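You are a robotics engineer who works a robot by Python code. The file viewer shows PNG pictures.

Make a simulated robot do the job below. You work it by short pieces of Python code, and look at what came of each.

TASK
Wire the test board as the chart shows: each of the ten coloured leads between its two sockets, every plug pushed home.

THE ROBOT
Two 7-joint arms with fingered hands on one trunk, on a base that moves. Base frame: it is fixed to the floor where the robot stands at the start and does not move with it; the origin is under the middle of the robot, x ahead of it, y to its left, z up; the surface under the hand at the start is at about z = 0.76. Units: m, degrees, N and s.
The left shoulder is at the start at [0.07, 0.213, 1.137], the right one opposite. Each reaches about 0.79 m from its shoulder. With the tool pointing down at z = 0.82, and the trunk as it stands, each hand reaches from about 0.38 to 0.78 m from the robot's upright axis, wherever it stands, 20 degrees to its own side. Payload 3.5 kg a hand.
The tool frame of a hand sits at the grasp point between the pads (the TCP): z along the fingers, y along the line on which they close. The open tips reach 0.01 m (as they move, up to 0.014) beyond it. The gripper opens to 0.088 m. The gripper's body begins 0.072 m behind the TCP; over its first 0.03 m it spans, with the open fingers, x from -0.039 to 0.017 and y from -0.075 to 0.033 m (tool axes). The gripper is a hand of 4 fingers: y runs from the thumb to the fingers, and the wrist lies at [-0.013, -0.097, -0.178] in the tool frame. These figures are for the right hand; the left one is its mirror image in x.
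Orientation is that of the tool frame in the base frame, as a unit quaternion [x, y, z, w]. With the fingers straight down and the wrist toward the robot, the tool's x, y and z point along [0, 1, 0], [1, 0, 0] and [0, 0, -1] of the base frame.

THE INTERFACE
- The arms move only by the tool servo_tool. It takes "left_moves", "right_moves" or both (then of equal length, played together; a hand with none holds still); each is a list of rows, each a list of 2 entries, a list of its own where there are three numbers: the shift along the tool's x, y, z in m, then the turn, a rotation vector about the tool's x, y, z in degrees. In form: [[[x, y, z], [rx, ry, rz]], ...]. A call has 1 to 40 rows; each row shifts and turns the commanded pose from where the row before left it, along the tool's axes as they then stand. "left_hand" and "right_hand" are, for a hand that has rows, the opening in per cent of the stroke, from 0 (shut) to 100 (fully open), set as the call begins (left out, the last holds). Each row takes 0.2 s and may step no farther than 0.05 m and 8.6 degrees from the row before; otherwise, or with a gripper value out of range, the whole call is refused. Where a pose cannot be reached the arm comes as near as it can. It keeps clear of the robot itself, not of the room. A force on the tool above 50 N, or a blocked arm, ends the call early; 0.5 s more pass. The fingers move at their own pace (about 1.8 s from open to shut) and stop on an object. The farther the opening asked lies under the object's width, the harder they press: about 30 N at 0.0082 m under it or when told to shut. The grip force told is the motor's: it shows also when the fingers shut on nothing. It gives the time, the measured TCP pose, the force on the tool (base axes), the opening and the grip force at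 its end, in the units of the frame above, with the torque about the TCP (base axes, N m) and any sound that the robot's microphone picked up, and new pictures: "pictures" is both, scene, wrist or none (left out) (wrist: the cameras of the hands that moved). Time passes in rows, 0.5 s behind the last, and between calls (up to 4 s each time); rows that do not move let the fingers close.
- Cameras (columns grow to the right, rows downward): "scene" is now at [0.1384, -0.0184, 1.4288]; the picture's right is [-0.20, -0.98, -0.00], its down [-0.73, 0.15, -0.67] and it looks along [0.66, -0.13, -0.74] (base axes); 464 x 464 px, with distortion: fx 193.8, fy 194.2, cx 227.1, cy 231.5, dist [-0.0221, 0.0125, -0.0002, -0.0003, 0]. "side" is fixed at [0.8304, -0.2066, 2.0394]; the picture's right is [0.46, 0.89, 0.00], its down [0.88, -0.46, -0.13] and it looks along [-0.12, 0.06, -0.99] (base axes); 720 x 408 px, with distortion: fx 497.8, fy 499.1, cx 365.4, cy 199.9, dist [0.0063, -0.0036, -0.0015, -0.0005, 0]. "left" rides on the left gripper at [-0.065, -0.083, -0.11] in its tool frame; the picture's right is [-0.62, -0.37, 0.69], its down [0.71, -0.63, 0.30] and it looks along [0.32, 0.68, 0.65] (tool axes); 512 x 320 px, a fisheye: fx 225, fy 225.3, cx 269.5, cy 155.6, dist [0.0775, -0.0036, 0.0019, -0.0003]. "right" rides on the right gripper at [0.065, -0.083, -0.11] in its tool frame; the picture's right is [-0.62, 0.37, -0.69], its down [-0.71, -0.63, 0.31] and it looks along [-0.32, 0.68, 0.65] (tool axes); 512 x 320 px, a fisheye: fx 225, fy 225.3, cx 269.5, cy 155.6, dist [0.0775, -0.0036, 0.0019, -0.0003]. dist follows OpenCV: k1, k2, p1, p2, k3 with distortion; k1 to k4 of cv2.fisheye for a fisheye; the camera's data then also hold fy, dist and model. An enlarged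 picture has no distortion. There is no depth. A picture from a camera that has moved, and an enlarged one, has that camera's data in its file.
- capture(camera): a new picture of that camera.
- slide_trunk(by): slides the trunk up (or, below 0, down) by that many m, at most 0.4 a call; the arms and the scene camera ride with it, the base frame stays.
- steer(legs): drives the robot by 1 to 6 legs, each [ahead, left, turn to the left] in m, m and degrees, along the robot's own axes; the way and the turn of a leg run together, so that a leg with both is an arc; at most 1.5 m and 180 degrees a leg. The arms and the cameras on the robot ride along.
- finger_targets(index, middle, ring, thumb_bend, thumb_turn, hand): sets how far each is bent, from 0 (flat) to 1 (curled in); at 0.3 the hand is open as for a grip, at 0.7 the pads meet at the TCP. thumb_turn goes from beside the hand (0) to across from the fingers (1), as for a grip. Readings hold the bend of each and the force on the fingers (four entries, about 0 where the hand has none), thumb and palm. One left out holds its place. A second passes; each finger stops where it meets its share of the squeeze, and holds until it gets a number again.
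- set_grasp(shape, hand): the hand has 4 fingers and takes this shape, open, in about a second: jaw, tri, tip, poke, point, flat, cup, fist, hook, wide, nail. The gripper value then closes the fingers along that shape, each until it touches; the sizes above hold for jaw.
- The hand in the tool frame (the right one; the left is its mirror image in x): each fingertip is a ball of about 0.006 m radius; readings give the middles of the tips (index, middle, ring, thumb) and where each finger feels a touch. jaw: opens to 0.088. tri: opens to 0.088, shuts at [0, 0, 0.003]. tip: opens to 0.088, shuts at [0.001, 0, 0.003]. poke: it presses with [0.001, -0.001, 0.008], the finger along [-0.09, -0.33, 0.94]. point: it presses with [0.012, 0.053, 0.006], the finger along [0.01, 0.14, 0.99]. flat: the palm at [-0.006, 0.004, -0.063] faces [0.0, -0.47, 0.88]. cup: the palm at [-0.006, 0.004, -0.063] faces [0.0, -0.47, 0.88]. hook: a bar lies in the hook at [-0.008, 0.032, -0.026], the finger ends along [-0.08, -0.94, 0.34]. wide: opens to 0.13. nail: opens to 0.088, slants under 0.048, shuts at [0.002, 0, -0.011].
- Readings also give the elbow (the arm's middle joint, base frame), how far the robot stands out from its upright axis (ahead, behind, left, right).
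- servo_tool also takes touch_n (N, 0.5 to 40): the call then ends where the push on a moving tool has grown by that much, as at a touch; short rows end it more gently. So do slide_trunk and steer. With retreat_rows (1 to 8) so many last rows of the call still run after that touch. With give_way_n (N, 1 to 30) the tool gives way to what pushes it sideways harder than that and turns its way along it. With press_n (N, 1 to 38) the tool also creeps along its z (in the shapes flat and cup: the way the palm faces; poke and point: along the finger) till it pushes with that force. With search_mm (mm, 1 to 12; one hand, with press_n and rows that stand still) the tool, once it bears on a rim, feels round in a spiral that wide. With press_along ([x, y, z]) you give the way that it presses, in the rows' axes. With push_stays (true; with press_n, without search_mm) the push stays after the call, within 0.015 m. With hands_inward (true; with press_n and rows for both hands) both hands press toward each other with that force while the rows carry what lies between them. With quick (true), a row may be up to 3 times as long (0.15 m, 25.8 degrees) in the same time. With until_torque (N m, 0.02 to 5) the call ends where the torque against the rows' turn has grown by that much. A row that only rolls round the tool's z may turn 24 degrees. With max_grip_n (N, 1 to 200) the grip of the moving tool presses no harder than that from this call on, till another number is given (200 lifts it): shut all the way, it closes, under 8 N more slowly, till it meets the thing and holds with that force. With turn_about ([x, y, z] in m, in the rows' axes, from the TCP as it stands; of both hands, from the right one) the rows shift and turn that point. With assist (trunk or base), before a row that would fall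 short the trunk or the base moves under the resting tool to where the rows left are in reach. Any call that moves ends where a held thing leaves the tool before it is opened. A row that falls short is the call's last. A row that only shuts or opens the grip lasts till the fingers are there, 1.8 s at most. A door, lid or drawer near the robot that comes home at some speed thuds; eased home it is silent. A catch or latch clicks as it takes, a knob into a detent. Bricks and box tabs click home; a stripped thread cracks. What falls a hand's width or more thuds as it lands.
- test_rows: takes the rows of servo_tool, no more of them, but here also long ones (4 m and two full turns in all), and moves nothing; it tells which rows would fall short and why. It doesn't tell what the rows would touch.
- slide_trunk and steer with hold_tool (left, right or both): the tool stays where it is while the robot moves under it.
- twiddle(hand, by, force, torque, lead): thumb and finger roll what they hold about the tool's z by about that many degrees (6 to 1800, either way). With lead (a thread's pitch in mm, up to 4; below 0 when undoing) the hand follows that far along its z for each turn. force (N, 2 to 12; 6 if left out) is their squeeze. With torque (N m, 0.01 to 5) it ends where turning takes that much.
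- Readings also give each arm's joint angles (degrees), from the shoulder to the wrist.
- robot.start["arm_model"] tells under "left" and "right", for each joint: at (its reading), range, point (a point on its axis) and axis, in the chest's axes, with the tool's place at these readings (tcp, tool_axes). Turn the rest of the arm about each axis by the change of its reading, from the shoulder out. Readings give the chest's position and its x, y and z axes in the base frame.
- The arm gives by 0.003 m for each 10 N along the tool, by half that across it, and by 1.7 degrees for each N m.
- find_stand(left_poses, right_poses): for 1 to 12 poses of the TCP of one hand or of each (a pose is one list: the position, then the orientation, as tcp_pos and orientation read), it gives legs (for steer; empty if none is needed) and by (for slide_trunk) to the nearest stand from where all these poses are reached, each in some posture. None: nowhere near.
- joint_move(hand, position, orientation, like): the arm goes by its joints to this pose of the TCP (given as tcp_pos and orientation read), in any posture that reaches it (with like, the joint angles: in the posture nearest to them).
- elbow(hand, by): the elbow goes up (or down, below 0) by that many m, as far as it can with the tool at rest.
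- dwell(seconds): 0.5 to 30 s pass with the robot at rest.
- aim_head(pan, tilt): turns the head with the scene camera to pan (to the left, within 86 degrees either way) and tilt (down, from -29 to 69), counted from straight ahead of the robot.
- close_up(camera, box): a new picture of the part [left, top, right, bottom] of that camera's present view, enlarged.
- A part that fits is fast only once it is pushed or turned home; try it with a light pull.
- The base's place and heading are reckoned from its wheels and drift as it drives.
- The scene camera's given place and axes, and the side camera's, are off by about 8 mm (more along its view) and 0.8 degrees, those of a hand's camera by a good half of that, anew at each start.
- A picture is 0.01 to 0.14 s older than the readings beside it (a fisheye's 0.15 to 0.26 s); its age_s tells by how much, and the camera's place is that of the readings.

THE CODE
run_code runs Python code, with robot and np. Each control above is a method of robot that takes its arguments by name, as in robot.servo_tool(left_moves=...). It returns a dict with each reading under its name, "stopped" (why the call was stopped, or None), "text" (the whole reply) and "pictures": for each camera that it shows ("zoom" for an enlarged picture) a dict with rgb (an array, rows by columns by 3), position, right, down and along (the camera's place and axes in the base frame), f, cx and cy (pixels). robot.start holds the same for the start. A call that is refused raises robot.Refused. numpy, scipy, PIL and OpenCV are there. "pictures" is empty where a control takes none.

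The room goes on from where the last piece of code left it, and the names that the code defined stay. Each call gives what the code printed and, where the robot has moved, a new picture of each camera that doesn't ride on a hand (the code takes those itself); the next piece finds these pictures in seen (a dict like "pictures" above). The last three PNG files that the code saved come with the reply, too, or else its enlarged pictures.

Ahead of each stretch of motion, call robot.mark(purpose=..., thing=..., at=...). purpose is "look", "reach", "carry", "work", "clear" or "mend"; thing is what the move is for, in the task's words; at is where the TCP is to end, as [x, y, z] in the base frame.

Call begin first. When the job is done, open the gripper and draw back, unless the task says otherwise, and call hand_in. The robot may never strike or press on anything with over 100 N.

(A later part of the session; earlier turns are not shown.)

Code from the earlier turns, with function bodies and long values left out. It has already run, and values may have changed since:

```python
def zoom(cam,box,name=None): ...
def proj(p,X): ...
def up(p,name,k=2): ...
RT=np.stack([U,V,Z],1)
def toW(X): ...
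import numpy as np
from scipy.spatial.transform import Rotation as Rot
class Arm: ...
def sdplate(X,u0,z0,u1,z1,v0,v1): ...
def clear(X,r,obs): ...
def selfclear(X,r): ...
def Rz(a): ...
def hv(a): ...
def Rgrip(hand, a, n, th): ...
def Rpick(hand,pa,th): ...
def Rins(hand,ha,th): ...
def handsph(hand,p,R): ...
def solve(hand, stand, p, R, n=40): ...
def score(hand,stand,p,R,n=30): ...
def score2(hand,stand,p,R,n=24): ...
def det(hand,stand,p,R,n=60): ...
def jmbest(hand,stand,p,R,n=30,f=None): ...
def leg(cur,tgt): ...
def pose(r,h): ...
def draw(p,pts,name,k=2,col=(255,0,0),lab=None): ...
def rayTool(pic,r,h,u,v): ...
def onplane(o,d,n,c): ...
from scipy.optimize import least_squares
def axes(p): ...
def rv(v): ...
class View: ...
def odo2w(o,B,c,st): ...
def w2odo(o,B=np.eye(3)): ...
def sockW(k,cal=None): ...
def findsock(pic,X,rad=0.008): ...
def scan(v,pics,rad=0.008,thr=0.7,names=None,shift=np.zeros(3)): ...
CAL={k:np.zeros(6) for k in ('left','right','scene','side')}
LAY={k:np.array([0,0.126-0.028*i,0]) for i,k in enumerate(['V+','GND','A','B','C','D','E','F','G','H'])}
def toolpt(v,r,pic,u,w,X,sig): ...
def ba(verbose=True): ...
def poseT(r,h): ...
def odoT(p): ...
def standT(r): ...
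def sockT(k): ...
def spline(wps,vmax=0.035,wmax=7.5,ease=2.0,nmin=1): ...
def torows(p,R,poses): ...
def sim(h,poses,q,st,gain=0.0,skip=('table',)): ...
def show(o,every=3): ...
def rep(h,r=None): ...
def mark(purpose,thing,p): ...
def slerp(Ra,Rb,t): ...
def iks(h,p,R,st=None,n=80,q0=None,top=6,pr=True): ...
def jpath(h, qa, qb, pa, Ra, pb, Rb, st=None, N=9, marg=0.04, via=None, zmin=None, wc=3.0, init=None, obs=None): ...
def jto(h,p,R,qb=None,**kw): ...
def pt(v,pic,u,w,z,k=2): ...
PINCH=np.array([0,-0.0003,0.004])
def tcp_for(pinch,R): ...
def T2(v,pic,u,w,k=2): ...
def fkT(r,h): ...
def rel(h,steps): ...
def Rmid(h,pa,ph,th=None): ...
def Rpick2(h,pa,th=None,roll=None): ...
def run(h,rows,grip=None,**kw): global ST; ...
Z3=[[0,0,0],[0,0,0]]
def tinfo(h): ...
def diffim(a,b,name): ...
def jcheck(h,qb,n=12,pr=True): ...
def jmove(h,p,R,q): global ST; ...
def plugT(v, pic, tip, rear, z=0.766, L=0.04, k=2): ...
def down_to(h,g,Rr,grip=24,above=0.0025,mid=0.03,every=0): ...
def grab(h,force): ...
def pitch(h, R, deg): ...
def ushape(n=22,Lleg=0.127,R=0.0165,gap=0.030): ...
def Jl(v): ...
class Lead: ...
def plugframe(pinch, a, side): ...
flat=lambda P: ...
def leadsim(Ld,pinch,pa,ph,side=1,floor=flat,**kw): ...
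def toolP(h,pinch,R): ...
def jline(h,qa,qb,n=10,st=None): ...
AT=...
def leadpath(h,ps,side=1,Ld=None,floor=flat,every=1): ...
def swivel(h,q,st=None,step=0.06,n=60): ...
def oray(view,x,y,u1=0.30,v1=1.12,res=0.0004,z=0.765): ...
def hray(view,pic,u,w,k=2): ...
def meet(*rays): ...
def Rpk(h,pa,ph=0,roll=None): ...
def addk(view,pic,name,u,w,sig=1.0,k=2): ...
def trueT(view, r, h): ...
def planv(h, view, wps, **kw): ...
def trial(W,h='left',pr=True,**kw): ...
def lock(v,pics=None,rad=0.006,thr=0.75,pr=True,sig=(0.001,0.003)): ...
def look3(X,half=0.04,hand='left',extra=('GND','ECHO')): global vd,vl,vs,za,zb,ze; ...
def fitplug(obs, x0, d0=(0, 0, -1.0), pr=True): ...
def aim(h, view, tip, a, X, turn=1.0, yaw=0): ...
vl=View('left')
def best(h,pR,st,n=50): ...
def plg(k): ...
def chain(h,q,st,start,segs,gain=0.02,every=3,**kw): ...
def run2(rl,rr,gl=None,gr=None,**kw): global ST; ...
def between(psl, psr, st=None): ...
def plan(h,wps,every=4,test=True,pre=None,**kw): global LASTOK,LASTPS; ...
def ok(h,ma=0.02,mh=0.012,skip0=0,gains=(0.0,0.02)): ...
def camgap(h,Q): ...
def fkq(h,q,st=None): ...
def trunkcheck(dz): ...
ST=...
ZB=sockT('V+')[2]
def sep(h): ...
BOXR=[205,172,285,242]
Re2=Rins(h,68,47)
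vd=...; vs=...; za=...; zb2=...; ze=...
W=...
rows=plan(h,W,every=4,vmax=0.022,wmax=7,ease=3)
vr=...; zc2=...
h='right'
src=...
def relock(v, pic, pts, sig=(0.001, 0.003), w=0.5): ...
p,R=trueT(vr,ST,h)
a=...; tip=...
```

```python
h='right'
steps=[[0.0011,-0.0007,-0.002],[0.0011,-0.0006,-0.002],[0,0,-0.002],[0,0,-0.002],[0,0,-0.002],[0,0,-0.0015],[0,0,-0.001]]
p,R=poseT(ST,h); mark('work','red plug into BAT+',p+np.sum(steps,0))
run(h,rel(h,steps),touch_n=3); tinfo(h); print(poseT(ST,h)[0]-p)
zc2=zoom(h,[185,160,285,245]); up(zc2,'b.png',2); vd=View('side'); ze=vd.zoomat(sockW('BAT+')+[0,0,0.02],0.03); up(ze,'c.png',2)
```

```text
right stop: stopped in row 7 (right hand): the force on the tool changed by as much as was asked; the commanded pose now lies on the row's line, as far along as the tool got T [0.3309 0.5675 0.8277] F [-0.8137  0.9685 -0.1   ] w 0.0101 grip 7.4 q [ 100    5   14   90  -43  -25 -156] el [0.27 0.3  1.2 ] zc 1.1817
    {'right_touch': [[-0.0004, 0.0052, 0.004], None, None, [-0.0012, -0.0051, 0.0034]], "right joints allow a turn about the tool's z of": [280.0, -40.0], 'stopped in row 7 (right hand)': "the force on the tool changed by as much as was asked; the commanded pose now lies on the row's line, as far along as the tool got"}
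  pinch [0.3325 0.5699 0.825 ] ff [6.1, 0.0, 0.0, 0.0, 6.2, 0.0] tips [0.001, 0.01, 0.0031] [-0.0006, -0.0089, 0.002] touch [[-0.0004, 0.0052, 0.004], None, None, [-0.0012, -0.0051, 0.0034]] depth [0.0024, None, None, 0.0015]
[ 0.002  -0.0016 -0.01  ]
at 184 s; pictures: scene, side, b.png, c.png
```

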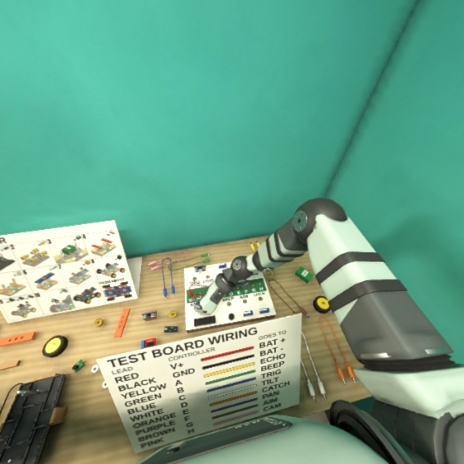

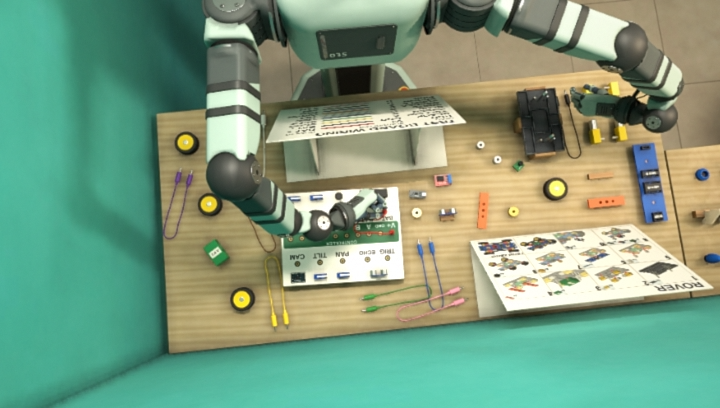

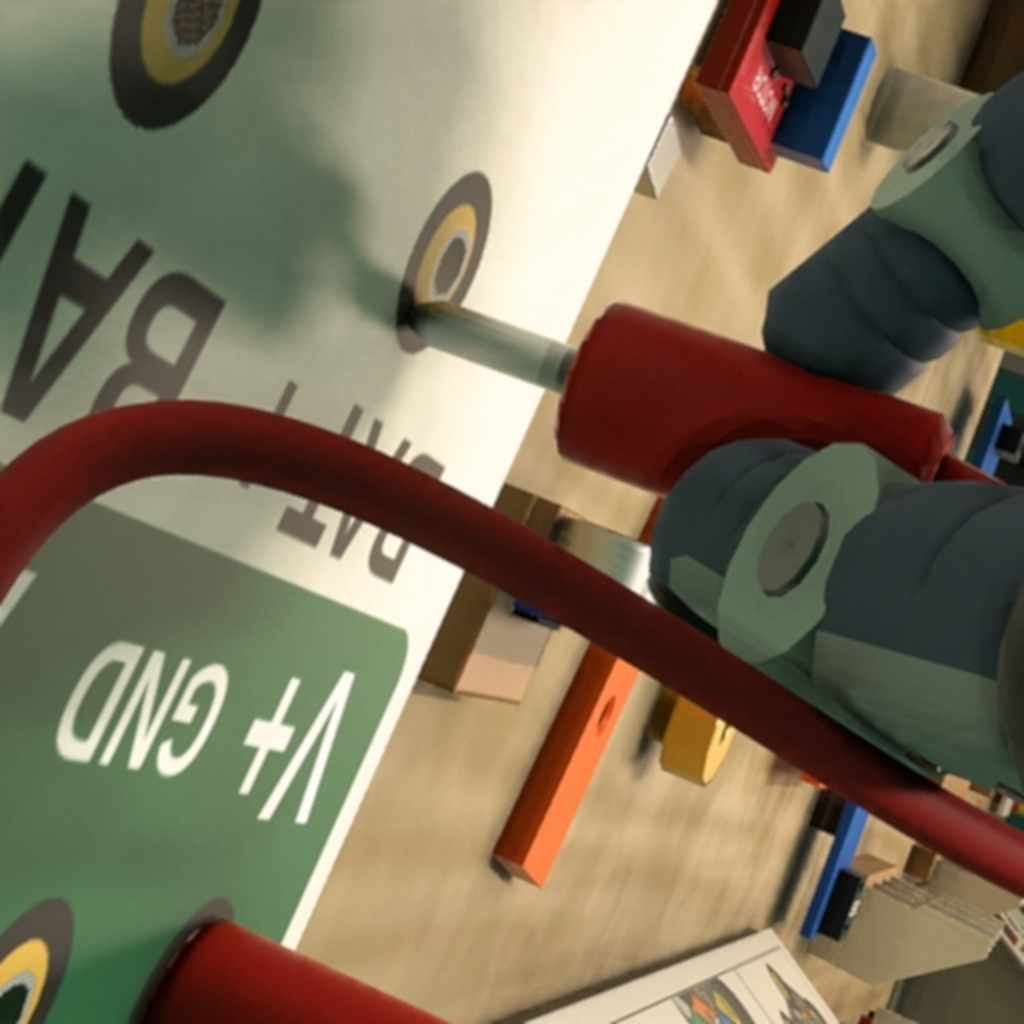

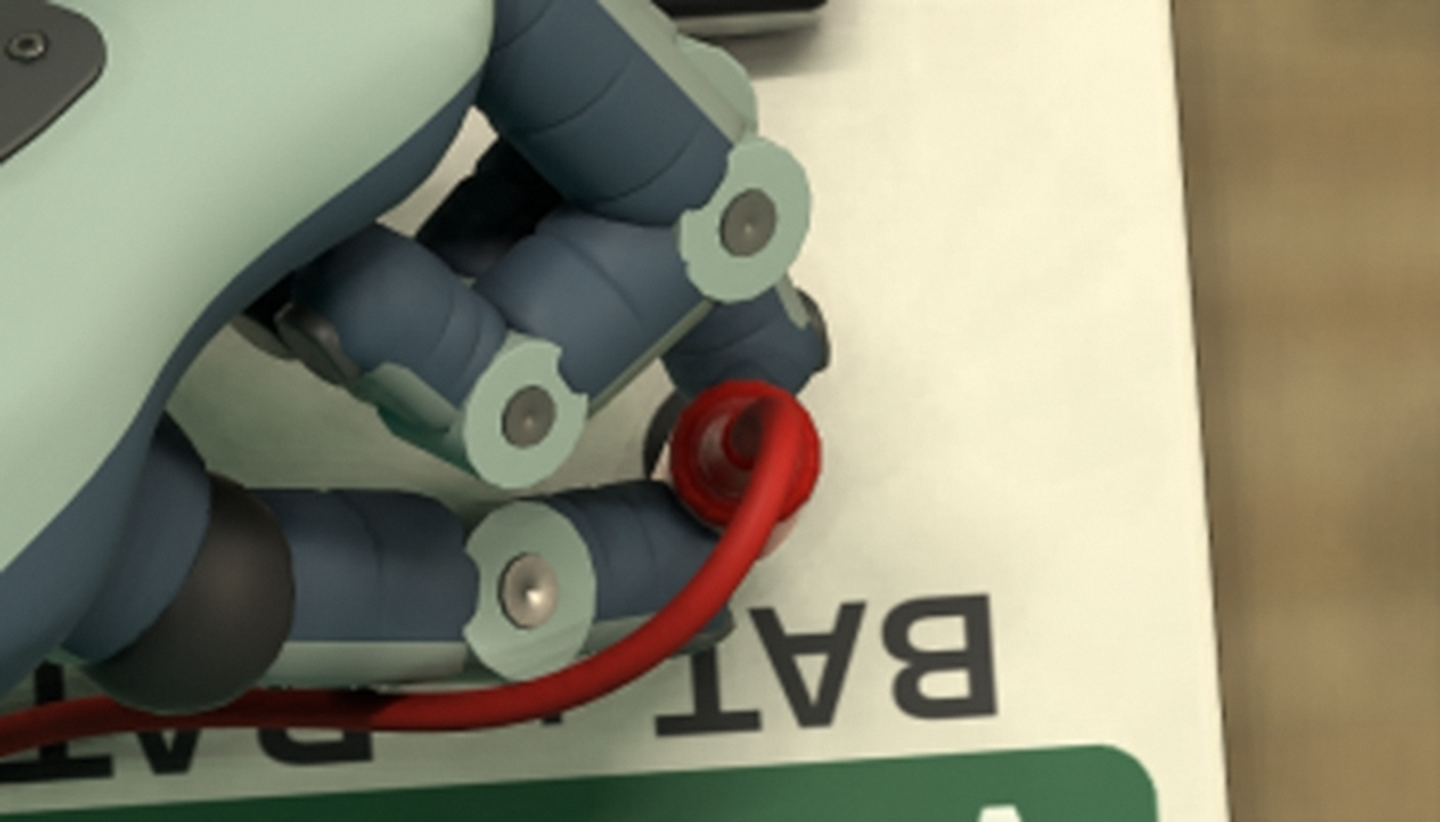

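```python
h='right'
vprev=vr; pprev=vprev.pose()
vr=View(h); [vr.zoomat(sockW(k),0.05) for k in ('GND','BAT-','TRIG','BEEP')]; lock(vr); relock(vr,zc2,{'BAT+':(449,262)})
print('camera moved (true)',RT.T@(vr.pose()[0]-pprev[0]),'as read',RT.T@(vr.o-vprev.o),'turn true',np.degrees(Rot.from_matrix(RT.T@vr.pose()[1]@pprev[1].T@RT).as_rotvec()),'read',np.degrees(Rot.from_matrix(RT.T@vr.B@vprev.B.T@RT).as_rotvec()))
p,R=trueT(vr,ST,h); print('true',p,'read',poseT(ST,h)[0])
lock(vd,[vd.zoomat(sockW(k),0.05) for k in ('TRIG','B')])
tip,a=fitplug([(vr,zc2,'tip',416,322),(vr,zc2,'face',590,372),(vr,zc2,'sil',640,309),(vr,zc2,'sil',930,411),(vr,zc2,'sil',580,464),(vr,zc2,'sil',650,491),(vd,ze,'rear',746,454)],p+[0,0,-0.03])
print(tip-sockT('BAT+'),'tool',R.T@(tip-p),R.T@a); print(pt(vr,zc2,416,322,ZB)-sockT('BAT+'))
```

```text
right locked on ['A', 'GND', 'BAT-', 'TRIG', 'B', 'C', 'BEEP', 'ECHO'] err mm 0.12 d [1.7 1.2 0.3] [ 0.02  0.18 -0.06]
relock right [1.7 1.5 0.4] [-0.12  0.11 -0.09] {'BAT+': [-0.6, -0.1]}
camera moved (true) [ 0.005  -0.0027 -0.0087] as read [ 0.0034 -0.0016 -0.0074] turn true [-0.0974  0.0124 -0.0717] read [-0.0089  0.069  -0.0492]
true [0.3321 0.5694 0.8277] read [0.3309 0.5675 0.8277]
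side locked on ['TRIG', 'ECHO', 'B', 'C', 'D'] err mm 0.10 d [ 0.  -0.   0.5] [-0.    0.01 -0.  ]
plug tip [0.3345 0.5713 0.7977] dir [ 0.026 -0.017 -1.   ] tilt 1.8 heading -33 max res mm 0.45
[ 0.0047 -0.0015  0.0002] tool [ 0.0199 -0.0014  0.0226] [ 0.7295 -0.0354  0.6831]
[ 0.005  -0.0009  0.    ]
at 184 s; pictures: 551_zoom.png, 552_zoom.png, 553_zoom.png
```

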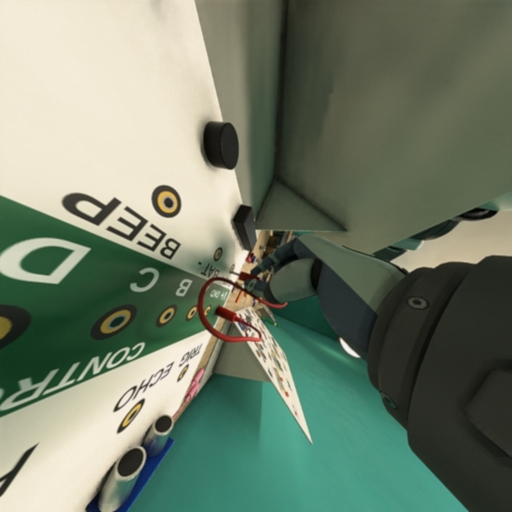

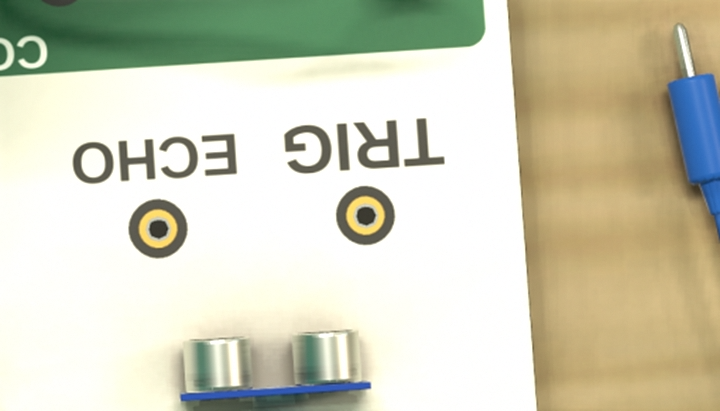

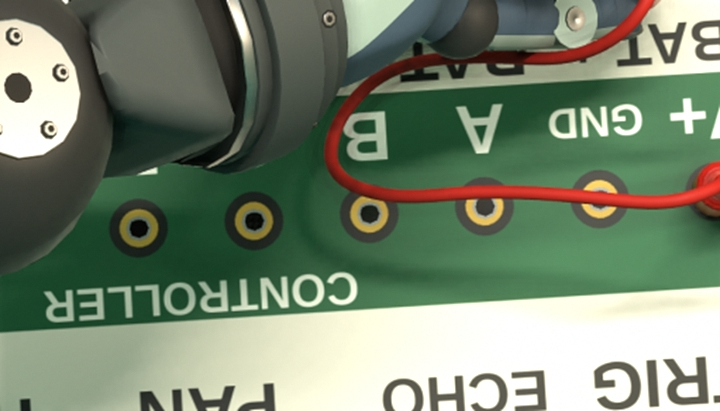

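```python
h='right'
steps=[[0,0,0.003],[-0.0016,0.0004,0.002],[-0.002,0.0005,0],[-0.0012,0.0002,-0.001],[0,0,-0.0015]]
p,R=poseT(ST,h); mark('mend','red plug into BAT+',p+np.sum(steps,0))
run(h,rel(h,steps)); tinfo(h); print(poseT(ST,h)[0]-p)
BOXI={'right':[185,160,285,245],'left':[255,160,355,245]}
vprev=vr; pprev=vprev.pose()
vr=View(h); [vr.zoomat(sockW(k),0.03) for k in ('GND','BAT-','TRIG','BEEP')]; zc2=zoom(h,BOXI[h]); vr.z.append(zc2); lock(vr)
print('camera moved (true)',RT.T@(vr.pose()[0]-pprev[0]),'as read',RT.T@(vr.o-vprev.o))
up(zc2,'b.png',2); vd=View('side'); ze=vd.zoomat(sockW('BAT+')+[0,0,0.02],0.03); up(ze,'c.png',2)
```

```text
right stop: None T [0.3265 0.5672 0.8323] F [ 0.2983  0.3332 -0.4   ] w 0.0097 grip 5.7 q [ 100    5   14   92  -43  -24 -156] el [0.28 0.3  1.21] zc 1.1817
    {'right_touch': [[0.0005, 0.006, 0.0047], None, None, [-0.0011, -0.0052, 0.0029]], "right joints allow a turn about the tool's z of": [190.0, -40.0]}
  pinch [0.3281 0.5697 0.8296] ff [4.2, 0.0, 0.0, 0.1, 4.2, 0.0] tips [0.001, 0.01, 0.0031] [-0.0006, -0.0089, 0.002] touch [[0.0005, 0.006, 0.0047], None, None, [-0.0011, -0.0052, 0.0029]] depth [0.0036, None, None, 0.0012]
[-0.0044 -0.0002  0.0046]
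right locked on ['A', 'BAT-', 'BEEP'] err mm 0.04 d [1.8 0.9 2.7] [ 0.11  0.03 -0.15]
camera moved (true) [-0.0043  0.0006  0.004 ] as read [-0.0046  0.0011  0.0017]
at 185 s; pictures: scene, side, b.png, c.png
```

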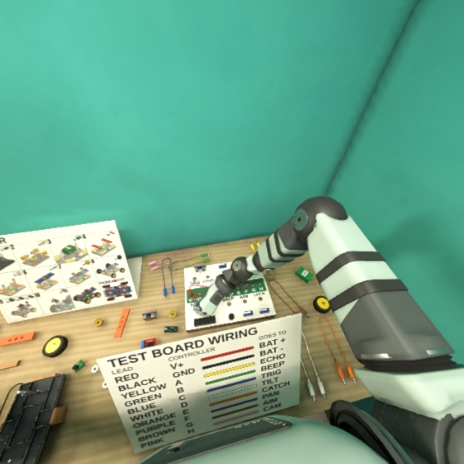

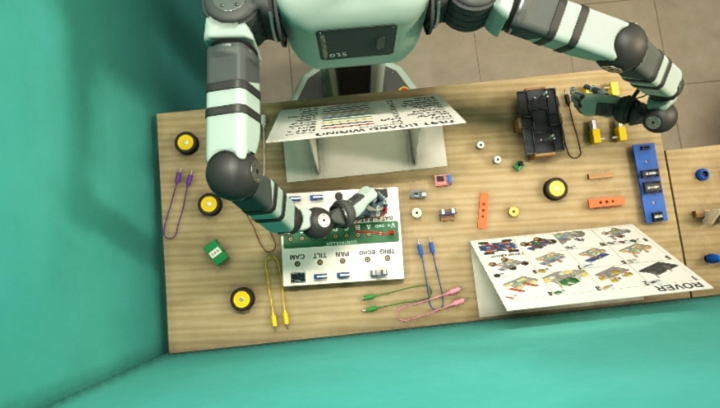

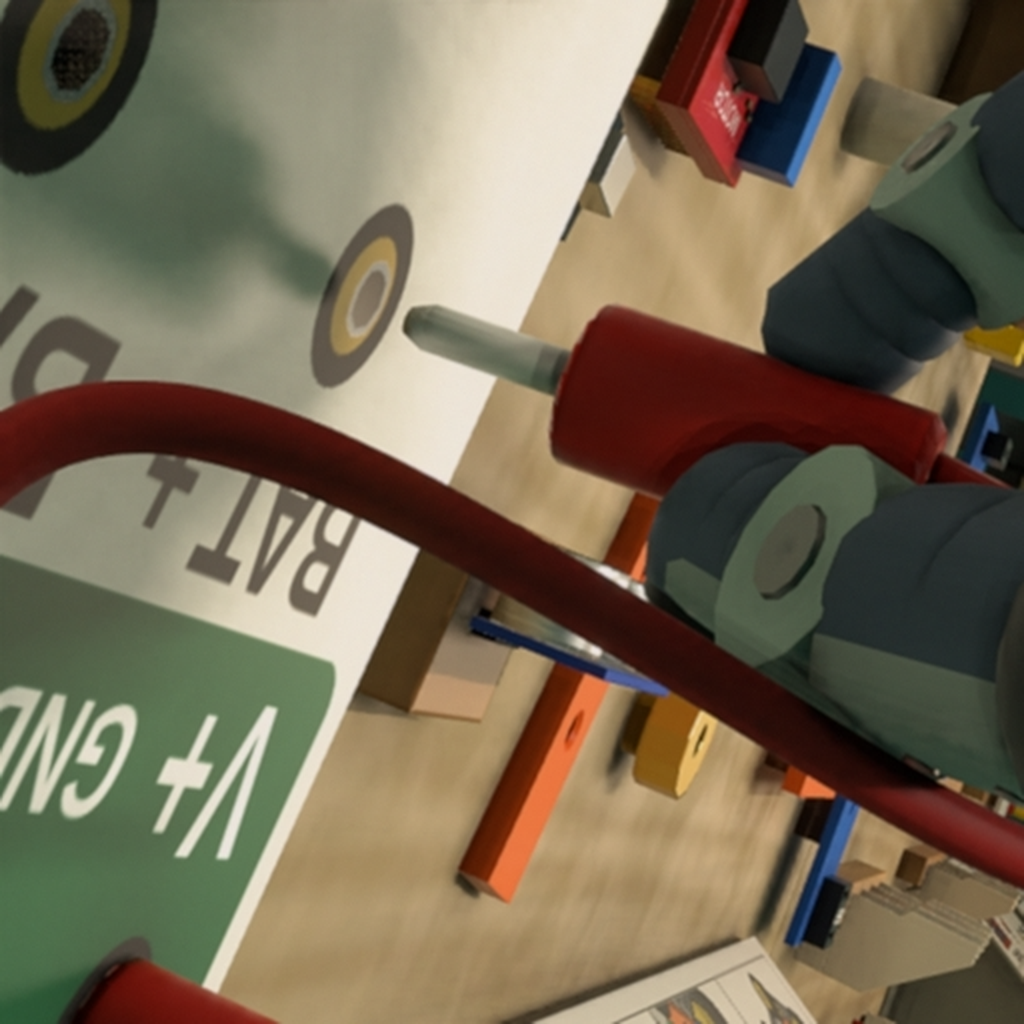

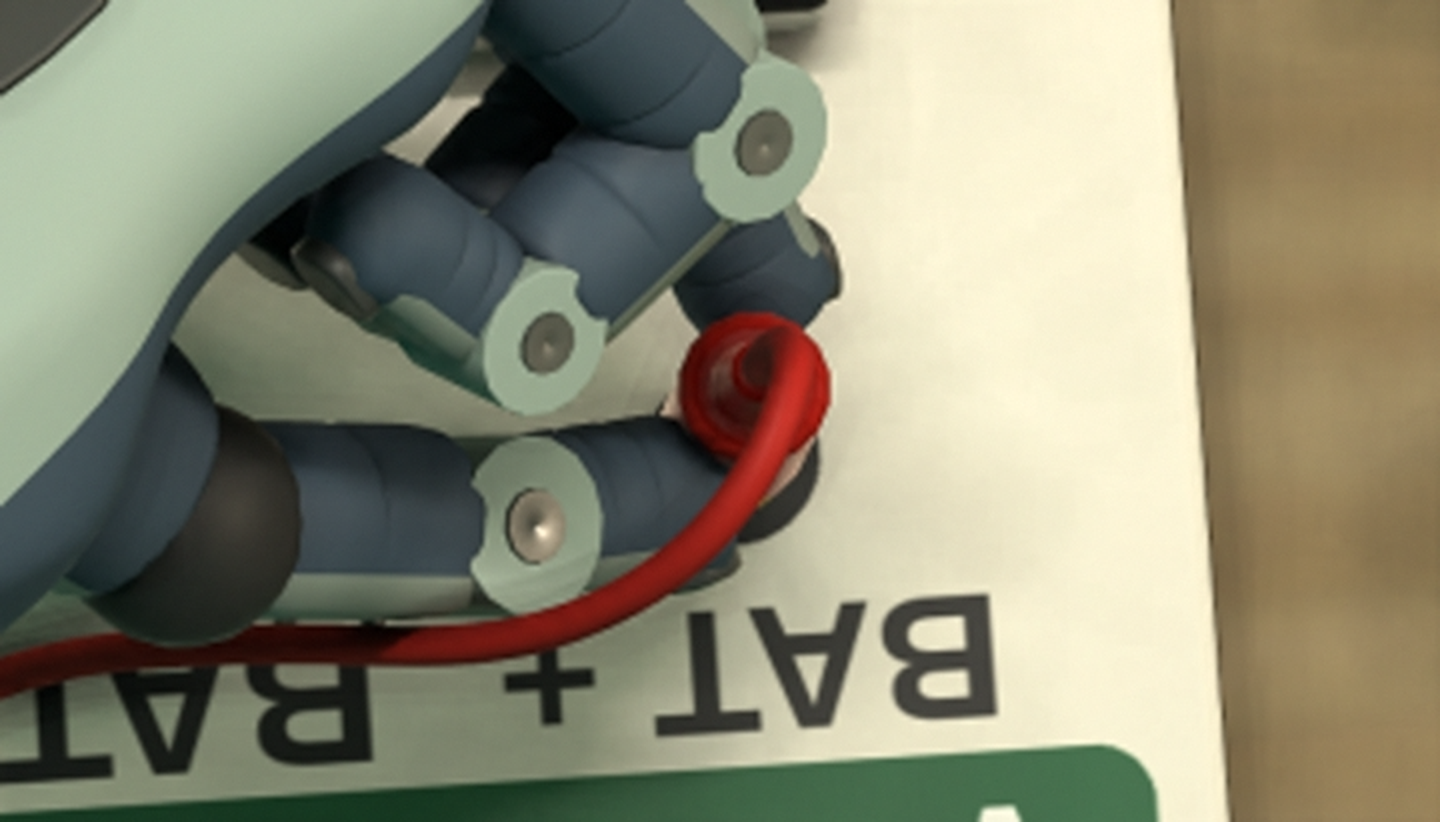

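```python
h='right'
steps=[[0,0,-0.0015]]*5
p,R=poseT(ST,h); mark('work','red plug into BAT+',p+np.sum(steps,0))
run(h,rel(h,steps),touch_n=3); tinfo(h); print(poseT(ST,h)[0]-p)
vprev=vr; pprev=vprev.pose()
vr=View(h); [vr.zoomat(sockW(k),0.03) for k in ('GND','BAT-','TRIG','BEEP')]; zc2=zoom(h,BOXI[h]); vr.z.append(zc2); lock(vr)
print('camera moved (true)',RT.T@(vr.pose()[0]-pprev[0]),'as read',RT.T@(vr.o-vprev.o))
up(zc2,'b.png',2); vd=View('side'); ze=vd.zoomat(sockW('BAT+')+[0,0,0.02],0.03); up(ze,'c.png',2)
```

```text
right stop: None T [0.3282 0.5692 0.825 ] F [ 0.3507 -0.614   2.7   ] w 0.0096 grip 9.4 q [  99    4   14   91  -43  -24 -156] el [0.28 0.3  1.2 ] zc 1.1818
    {'right_touch': [[0.0003, 0.0054, 0.0044], None, None, [-0.0018, -0.0051, 0.0034]], "right joints allow a turn about the tool's z of": [280.0, -40.0]}
  pinch [0.3298 0.5717 0.8223] ff [4.6, 0.1, 0.0, 0.0, 4.6, 0.0] tips [0.001, 0.01, 0.0031] [-0.0014, -0.0092, 0.0015] touch [[0.0003, 0.0054, 0.0044], None, None, [-0.0018, -0.0051, 0.0034]] depth [0.0032, None, None, 0.001]
[ 0.0017  0.002  -0.0073]
right locked on ['A', 'BEEP'] err mm 0.07 d [1.4 2.1 1.9] [ 0.05  0.   -0.1 ]
camera moved (true) [-0.0005  0.0006 -0.0085] as read [ 0.0004 -0.0004 -0.0077]
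at 187 s; pictures: scene, side, b.png, c.png
```

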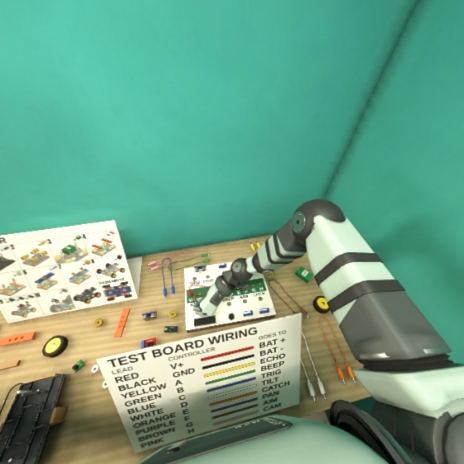

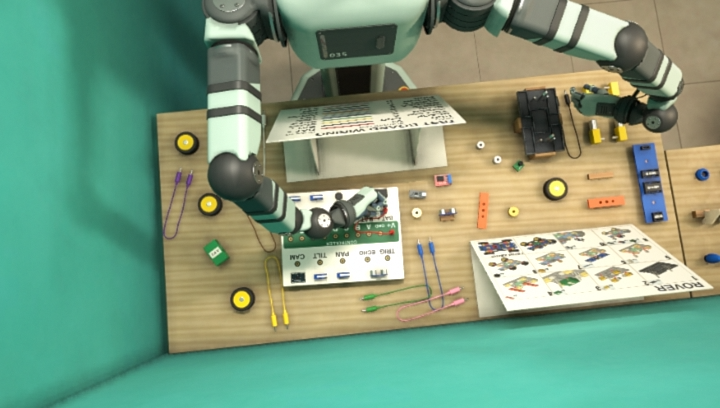

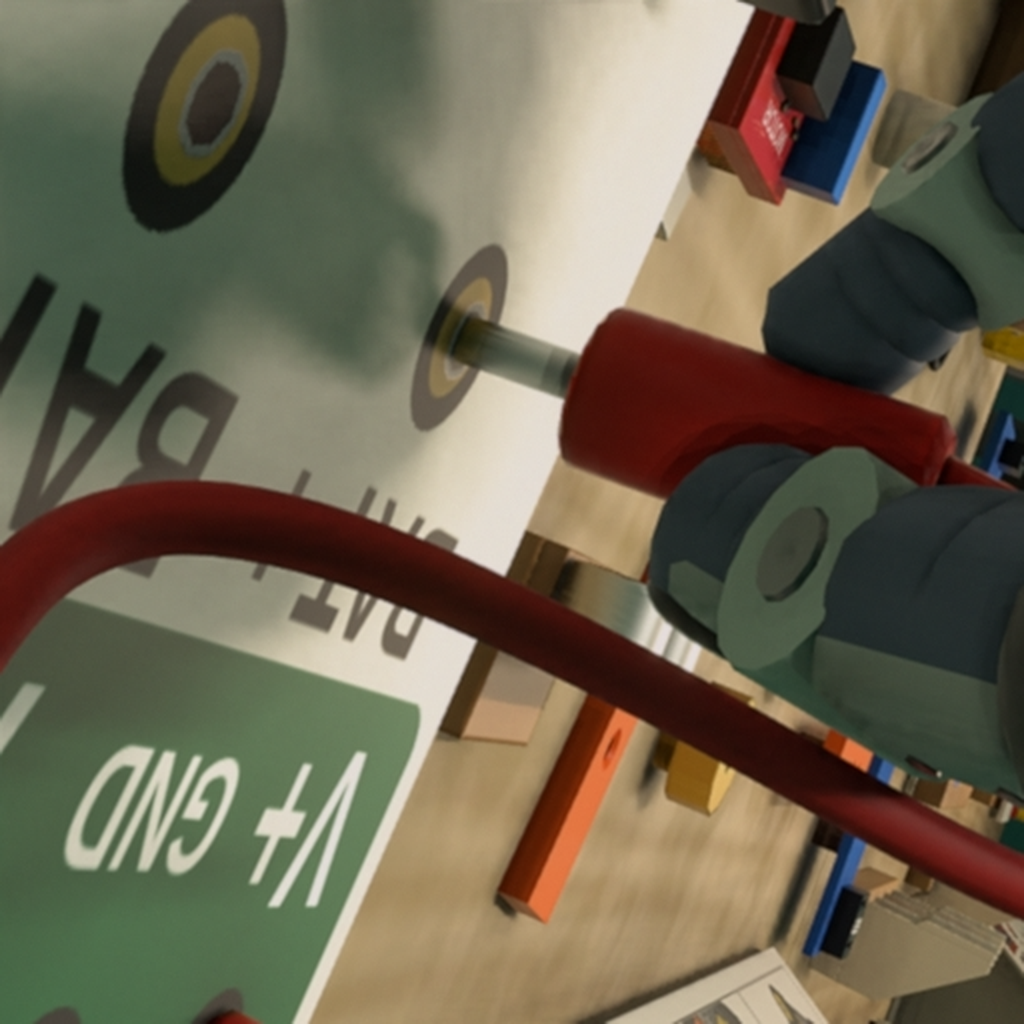

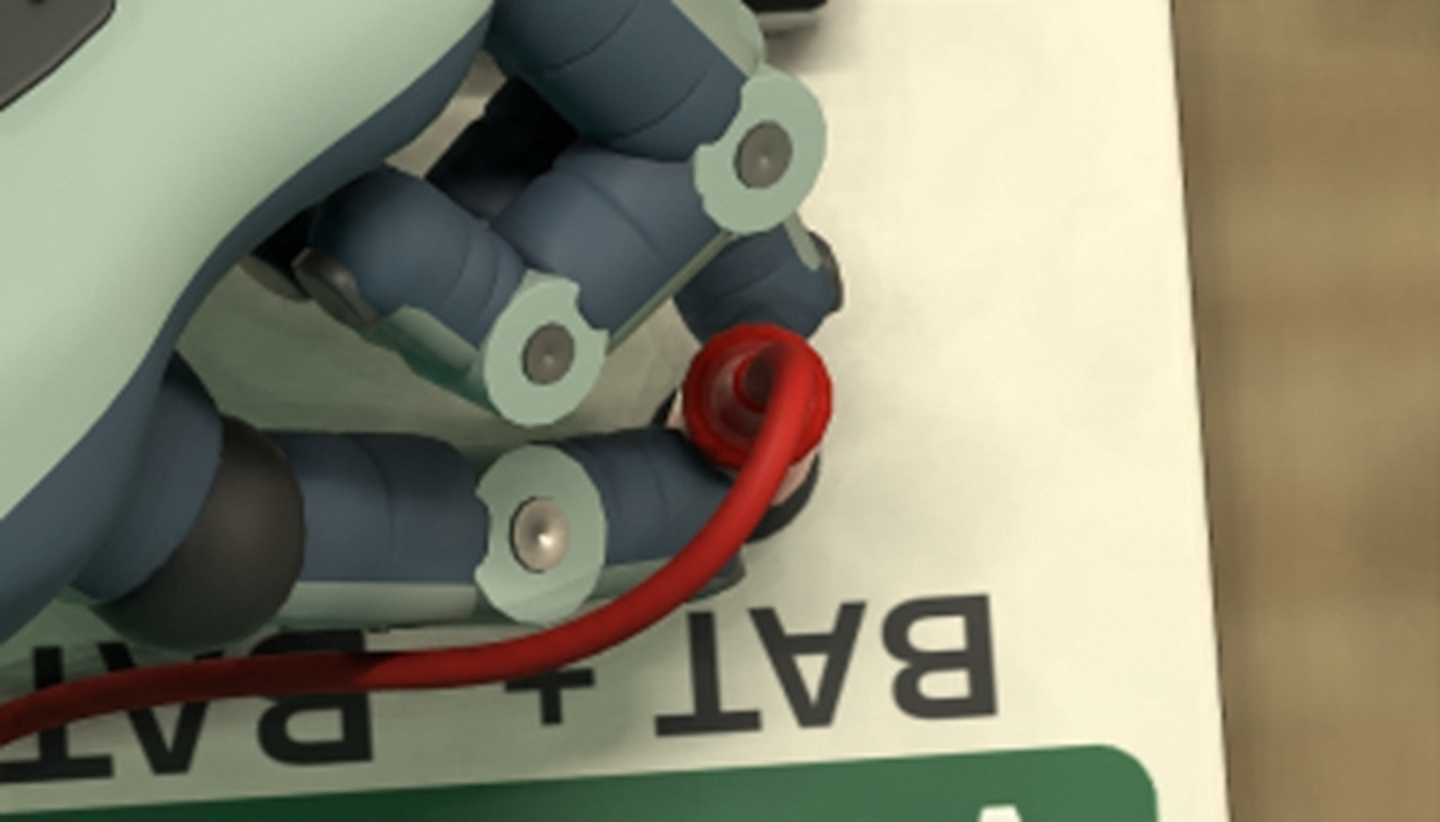

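```python
src='''
def head(h):
    z=poseT(ST,h)[1][:,2]; return np.degrees(np.arctan2(z[1],z[0]))
def deeper(h,adv=0.0026,dz=0.0,side=0.0,op=19):
    d=adv*hv(head(h))+side*hv(head(h)+90)+[0,0,dz]
    run(h,[Z3]+rel(h,[d/2,d/2]),grip=op)
def squeeze(h,n=9,f=22):
    run(h,[Z3]*n,grip=0,max_grip_n=f); tinfo(h); print('sep',sep(h)); return min(ST[h+'_finger forces'][0],ST[h+'_finger forces'][4])
def pushhome(h,n=12,tn=17):
    p=poseT(ST,h)[0]; run(h,rel(h,[[0,0,-0.0015]]*n),touch_n=tn); tinfo(h); print('went',poseT(ST,h)[0]-p,'heard',ST.get('heard')); return 'snap' in str(ST.get('heard'))
'''
exec(src); open('ph.py','w').write(src)
h='right'
p,R=poseT(ST,h); mark('work','red plug into BAT+',p+[0,0,-0.01])
deeper(h); zc1=zoom(h,BOXI[h]); up(zc1,'a.png',2)
if squeeze(h)>7:
    pushhome(h)
zc2=zoom(h,BOXI[h]); up(zc2,'b.png',2)
```

```text
right stop: None T [0.3284 0.571  0.8219] F [ 0.3545  0.463  -0.4   ] w 0.0175 grip 0.0 q [  99    4   14   90  -43  -24 -156] el [0.28 0.3  1.2 ] zc 1.1817
    {"right joints allow a turn about the tool's z of": [280.0, -40.0]}
right stop: None T [0.3276 0.5726 0.8241] F [-0.8524  0.5229  0.5   ] w 0.0085 grip 9.5 q [  99    4   14   90  -43  -24 -156] el [0.28 0.3  1.2 ] zc 1.1817
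    {'left_mean force': [0.16, -0.03, 0.13], 'right_mean force': [-0.36, 0.45, 0.74], 'right_touch': [[0.002, 0.0049, 0.0041], None, None, [0.0, -0.0056, 0.0033]], "right joints allow a turn about the tool's z of": [280.0, -40.0]}
  pinch [0.3292 0.5751 0.8214] ff [8.1, 0.0, 0.1, 0.0, 7.5, 0.1] tips [0.0015, 0.0075, 0.003] [0.0009, -0.0095, 0.0013] touch [[0.002, 0.0049, 0.0041], None, None, [0.0, -0.0056, 0.0033]] depth [0.0042, None, None, 0.0023]
sep 0.0171
right stop: stopped in row 11 (right hand): the force on the tool changed by as much as was asked; the commanded pose now lies on the row's line, as far along as the tool got T [0.3256 0.568  0.8145] F [-2.6884 -4.0759  4.    ] w 0.0059 grip 22.0 q [  97    4   14   89  -44  -24 -156] el [0.27 0.3  1.19] zc 1.1823
    {'right_touch': [[-0.0017, 0.0046, 0.0071], None, None, [-0.0034, -0.0051, 0.0045]], "right joints allow a turn about the tool's z of": [280.0, -40.0], 'stopped in row 11 (right hand)': "the force on the tool changed by as much as was asked; the commanded pose now lies on the row's line, as far along as the tool got"}
  pinch [0.3272 0.5705 0.8118] ff [17.5, 0.0, 0.0, 0.0, 19.0, 0.0] tips [0.0018, 0.0052, 0.0017] [0.0001, -0.0048, -0.0002] touch [[-0.0017, 0.0046, 0.0071], None, None, [-0.0034, -0.0051, 0.0045]] depth [0.0036, None, None, 0.0006]
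went [-0.0019 -0.0046 -0.0096] heard None
at 194 s; pictures: scene, side, a.png, b.png
```

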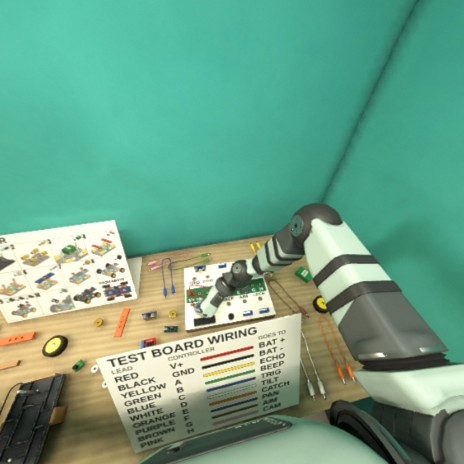

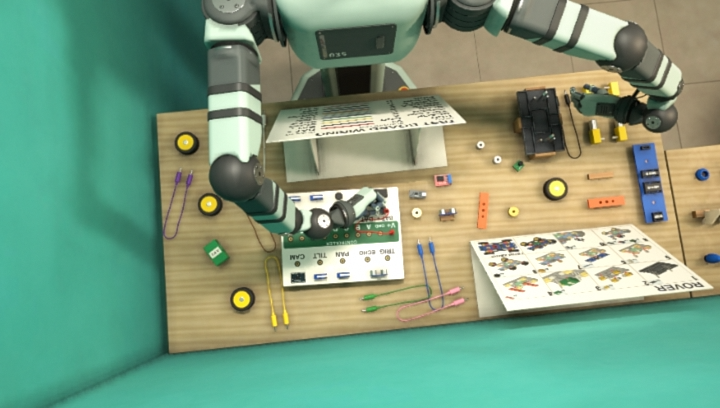

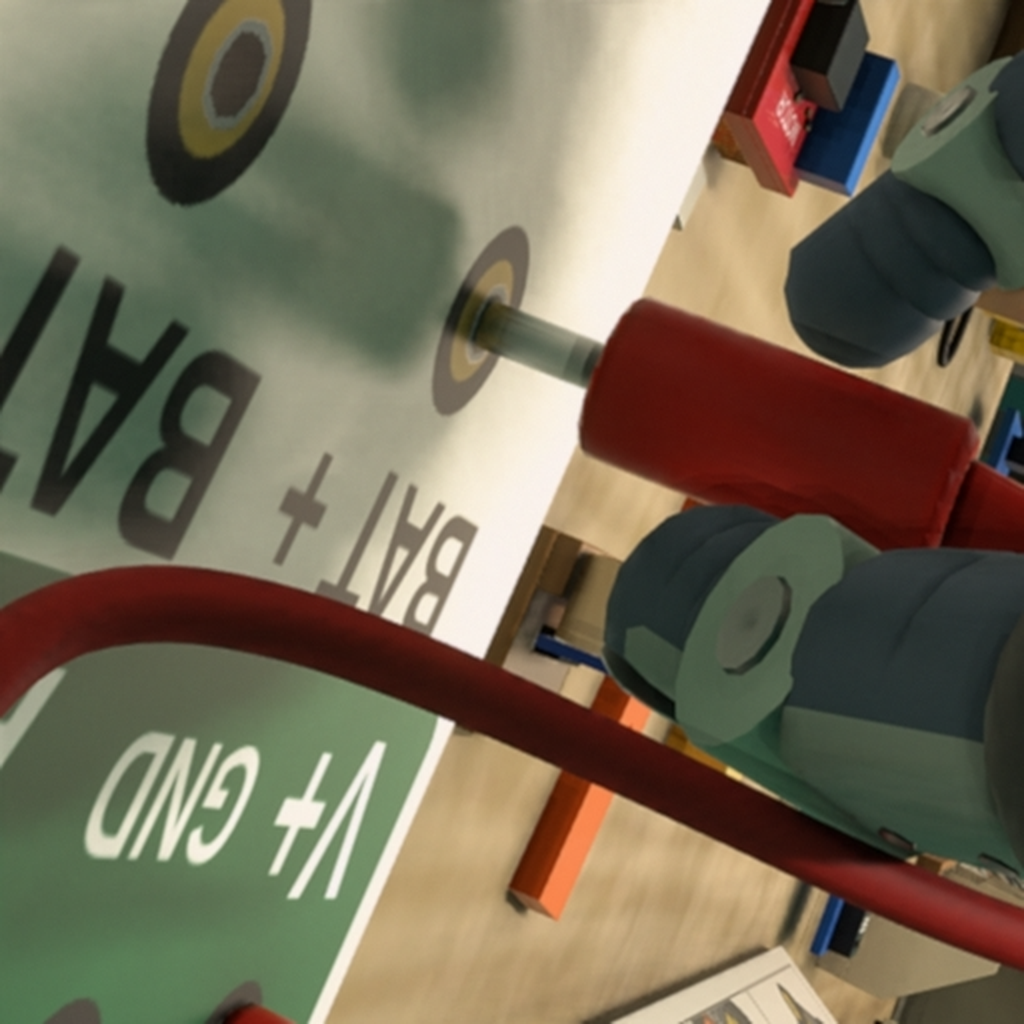

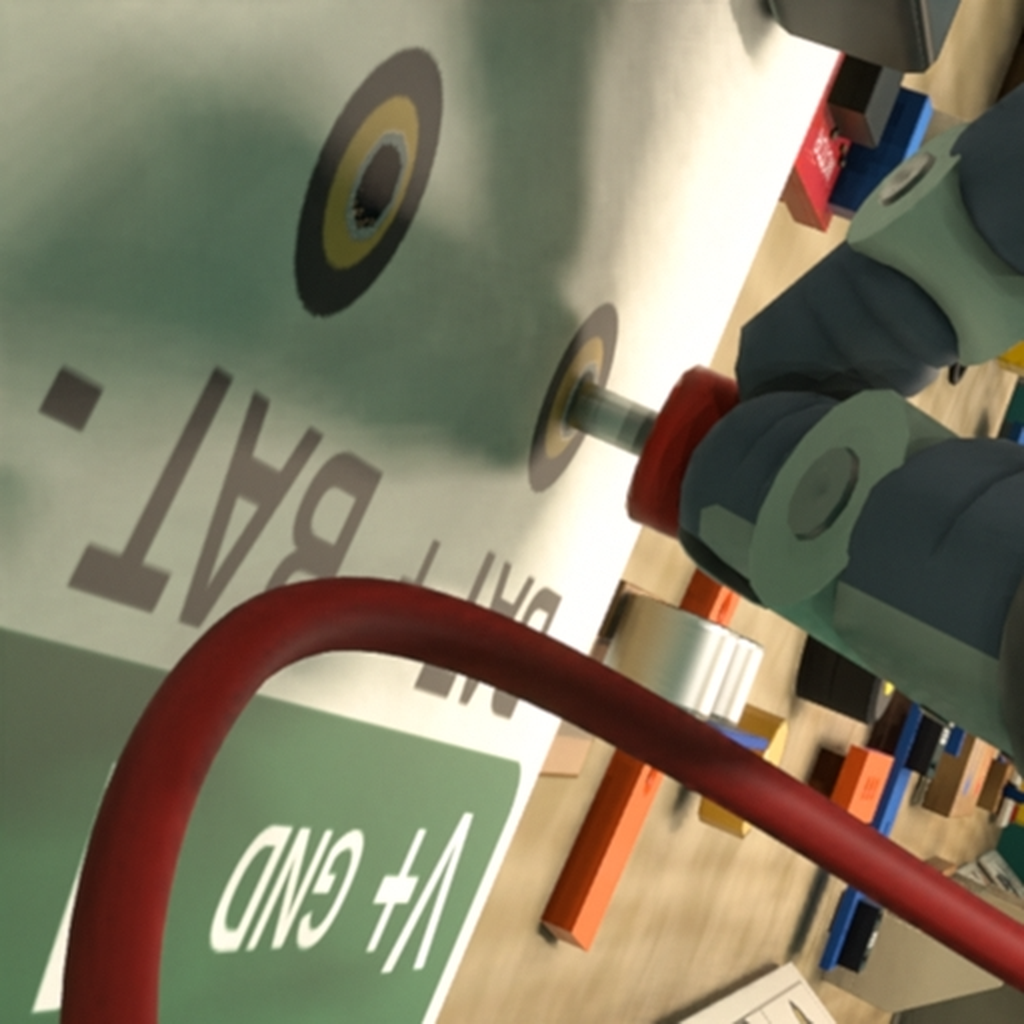

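```python
h='right'
p,R=poseT(ST,h); mark('mend','red plug into BAT+',p+[0.002,0.004,0.007])
run(h,[Z3]*2+rel(h,[[0.001,0.002,0.004],[0.001,0.002,0.003]]),grip=22)
def handlook(h,k,ex=()):
    global vr,vd,vs,zc2,ze,za
    vr=View(h); X=sockW(k); near=sorted(LAY,key=lambda n:np.linalg.norm(sockW(n)-X))[1:7]
    for n in near:
        f=vr.fix(vr.full); c=proj(f,sockW(n))[0]
        if (sockW(n)-f['position'])@f['along']>0.03 and 10<c[0]<502 and 10<c[1]<310: vr.zoomat(sockW(n),0.02)
    zc2=zoom(h,BOXI[h]); vr.z.append(zc2); lock(vr)
    vd=View('side'); ze=vd.zoomat(X+[0,0,0.02],0.03); vd.zoomat(X,0.09); lock(vd)
    up(zc2,'b.png',2); up(ze,'c.png',2)
handlook(h,'BAT+')
```

```text
right stop: None T [0.3301 0.5744 0.8218] F [ 1.1875 -0.2827  0.4   ] w 0.0195 grip 0.1 q [  98    4   14   89  -43  -24 -156] el [0.28 0.31 1.2 ] zc 1.1825
    {"right joints allow a turn about the tool's z of": [280.0, -40.0]}
right locked on ['BAT-', 'GND', 'B', 'C', 'ECHO'] err mm 0.08 d [ 2.5  0.8 -1.6] [ 0.12  0.02 -0.28]
side locked on ['C', 'D'] err mm 0.04 d [ 0. -0.  0.] [-0.   -0.    0.01]
at 197 s; pictures: scene, side, b.png, c.png
```

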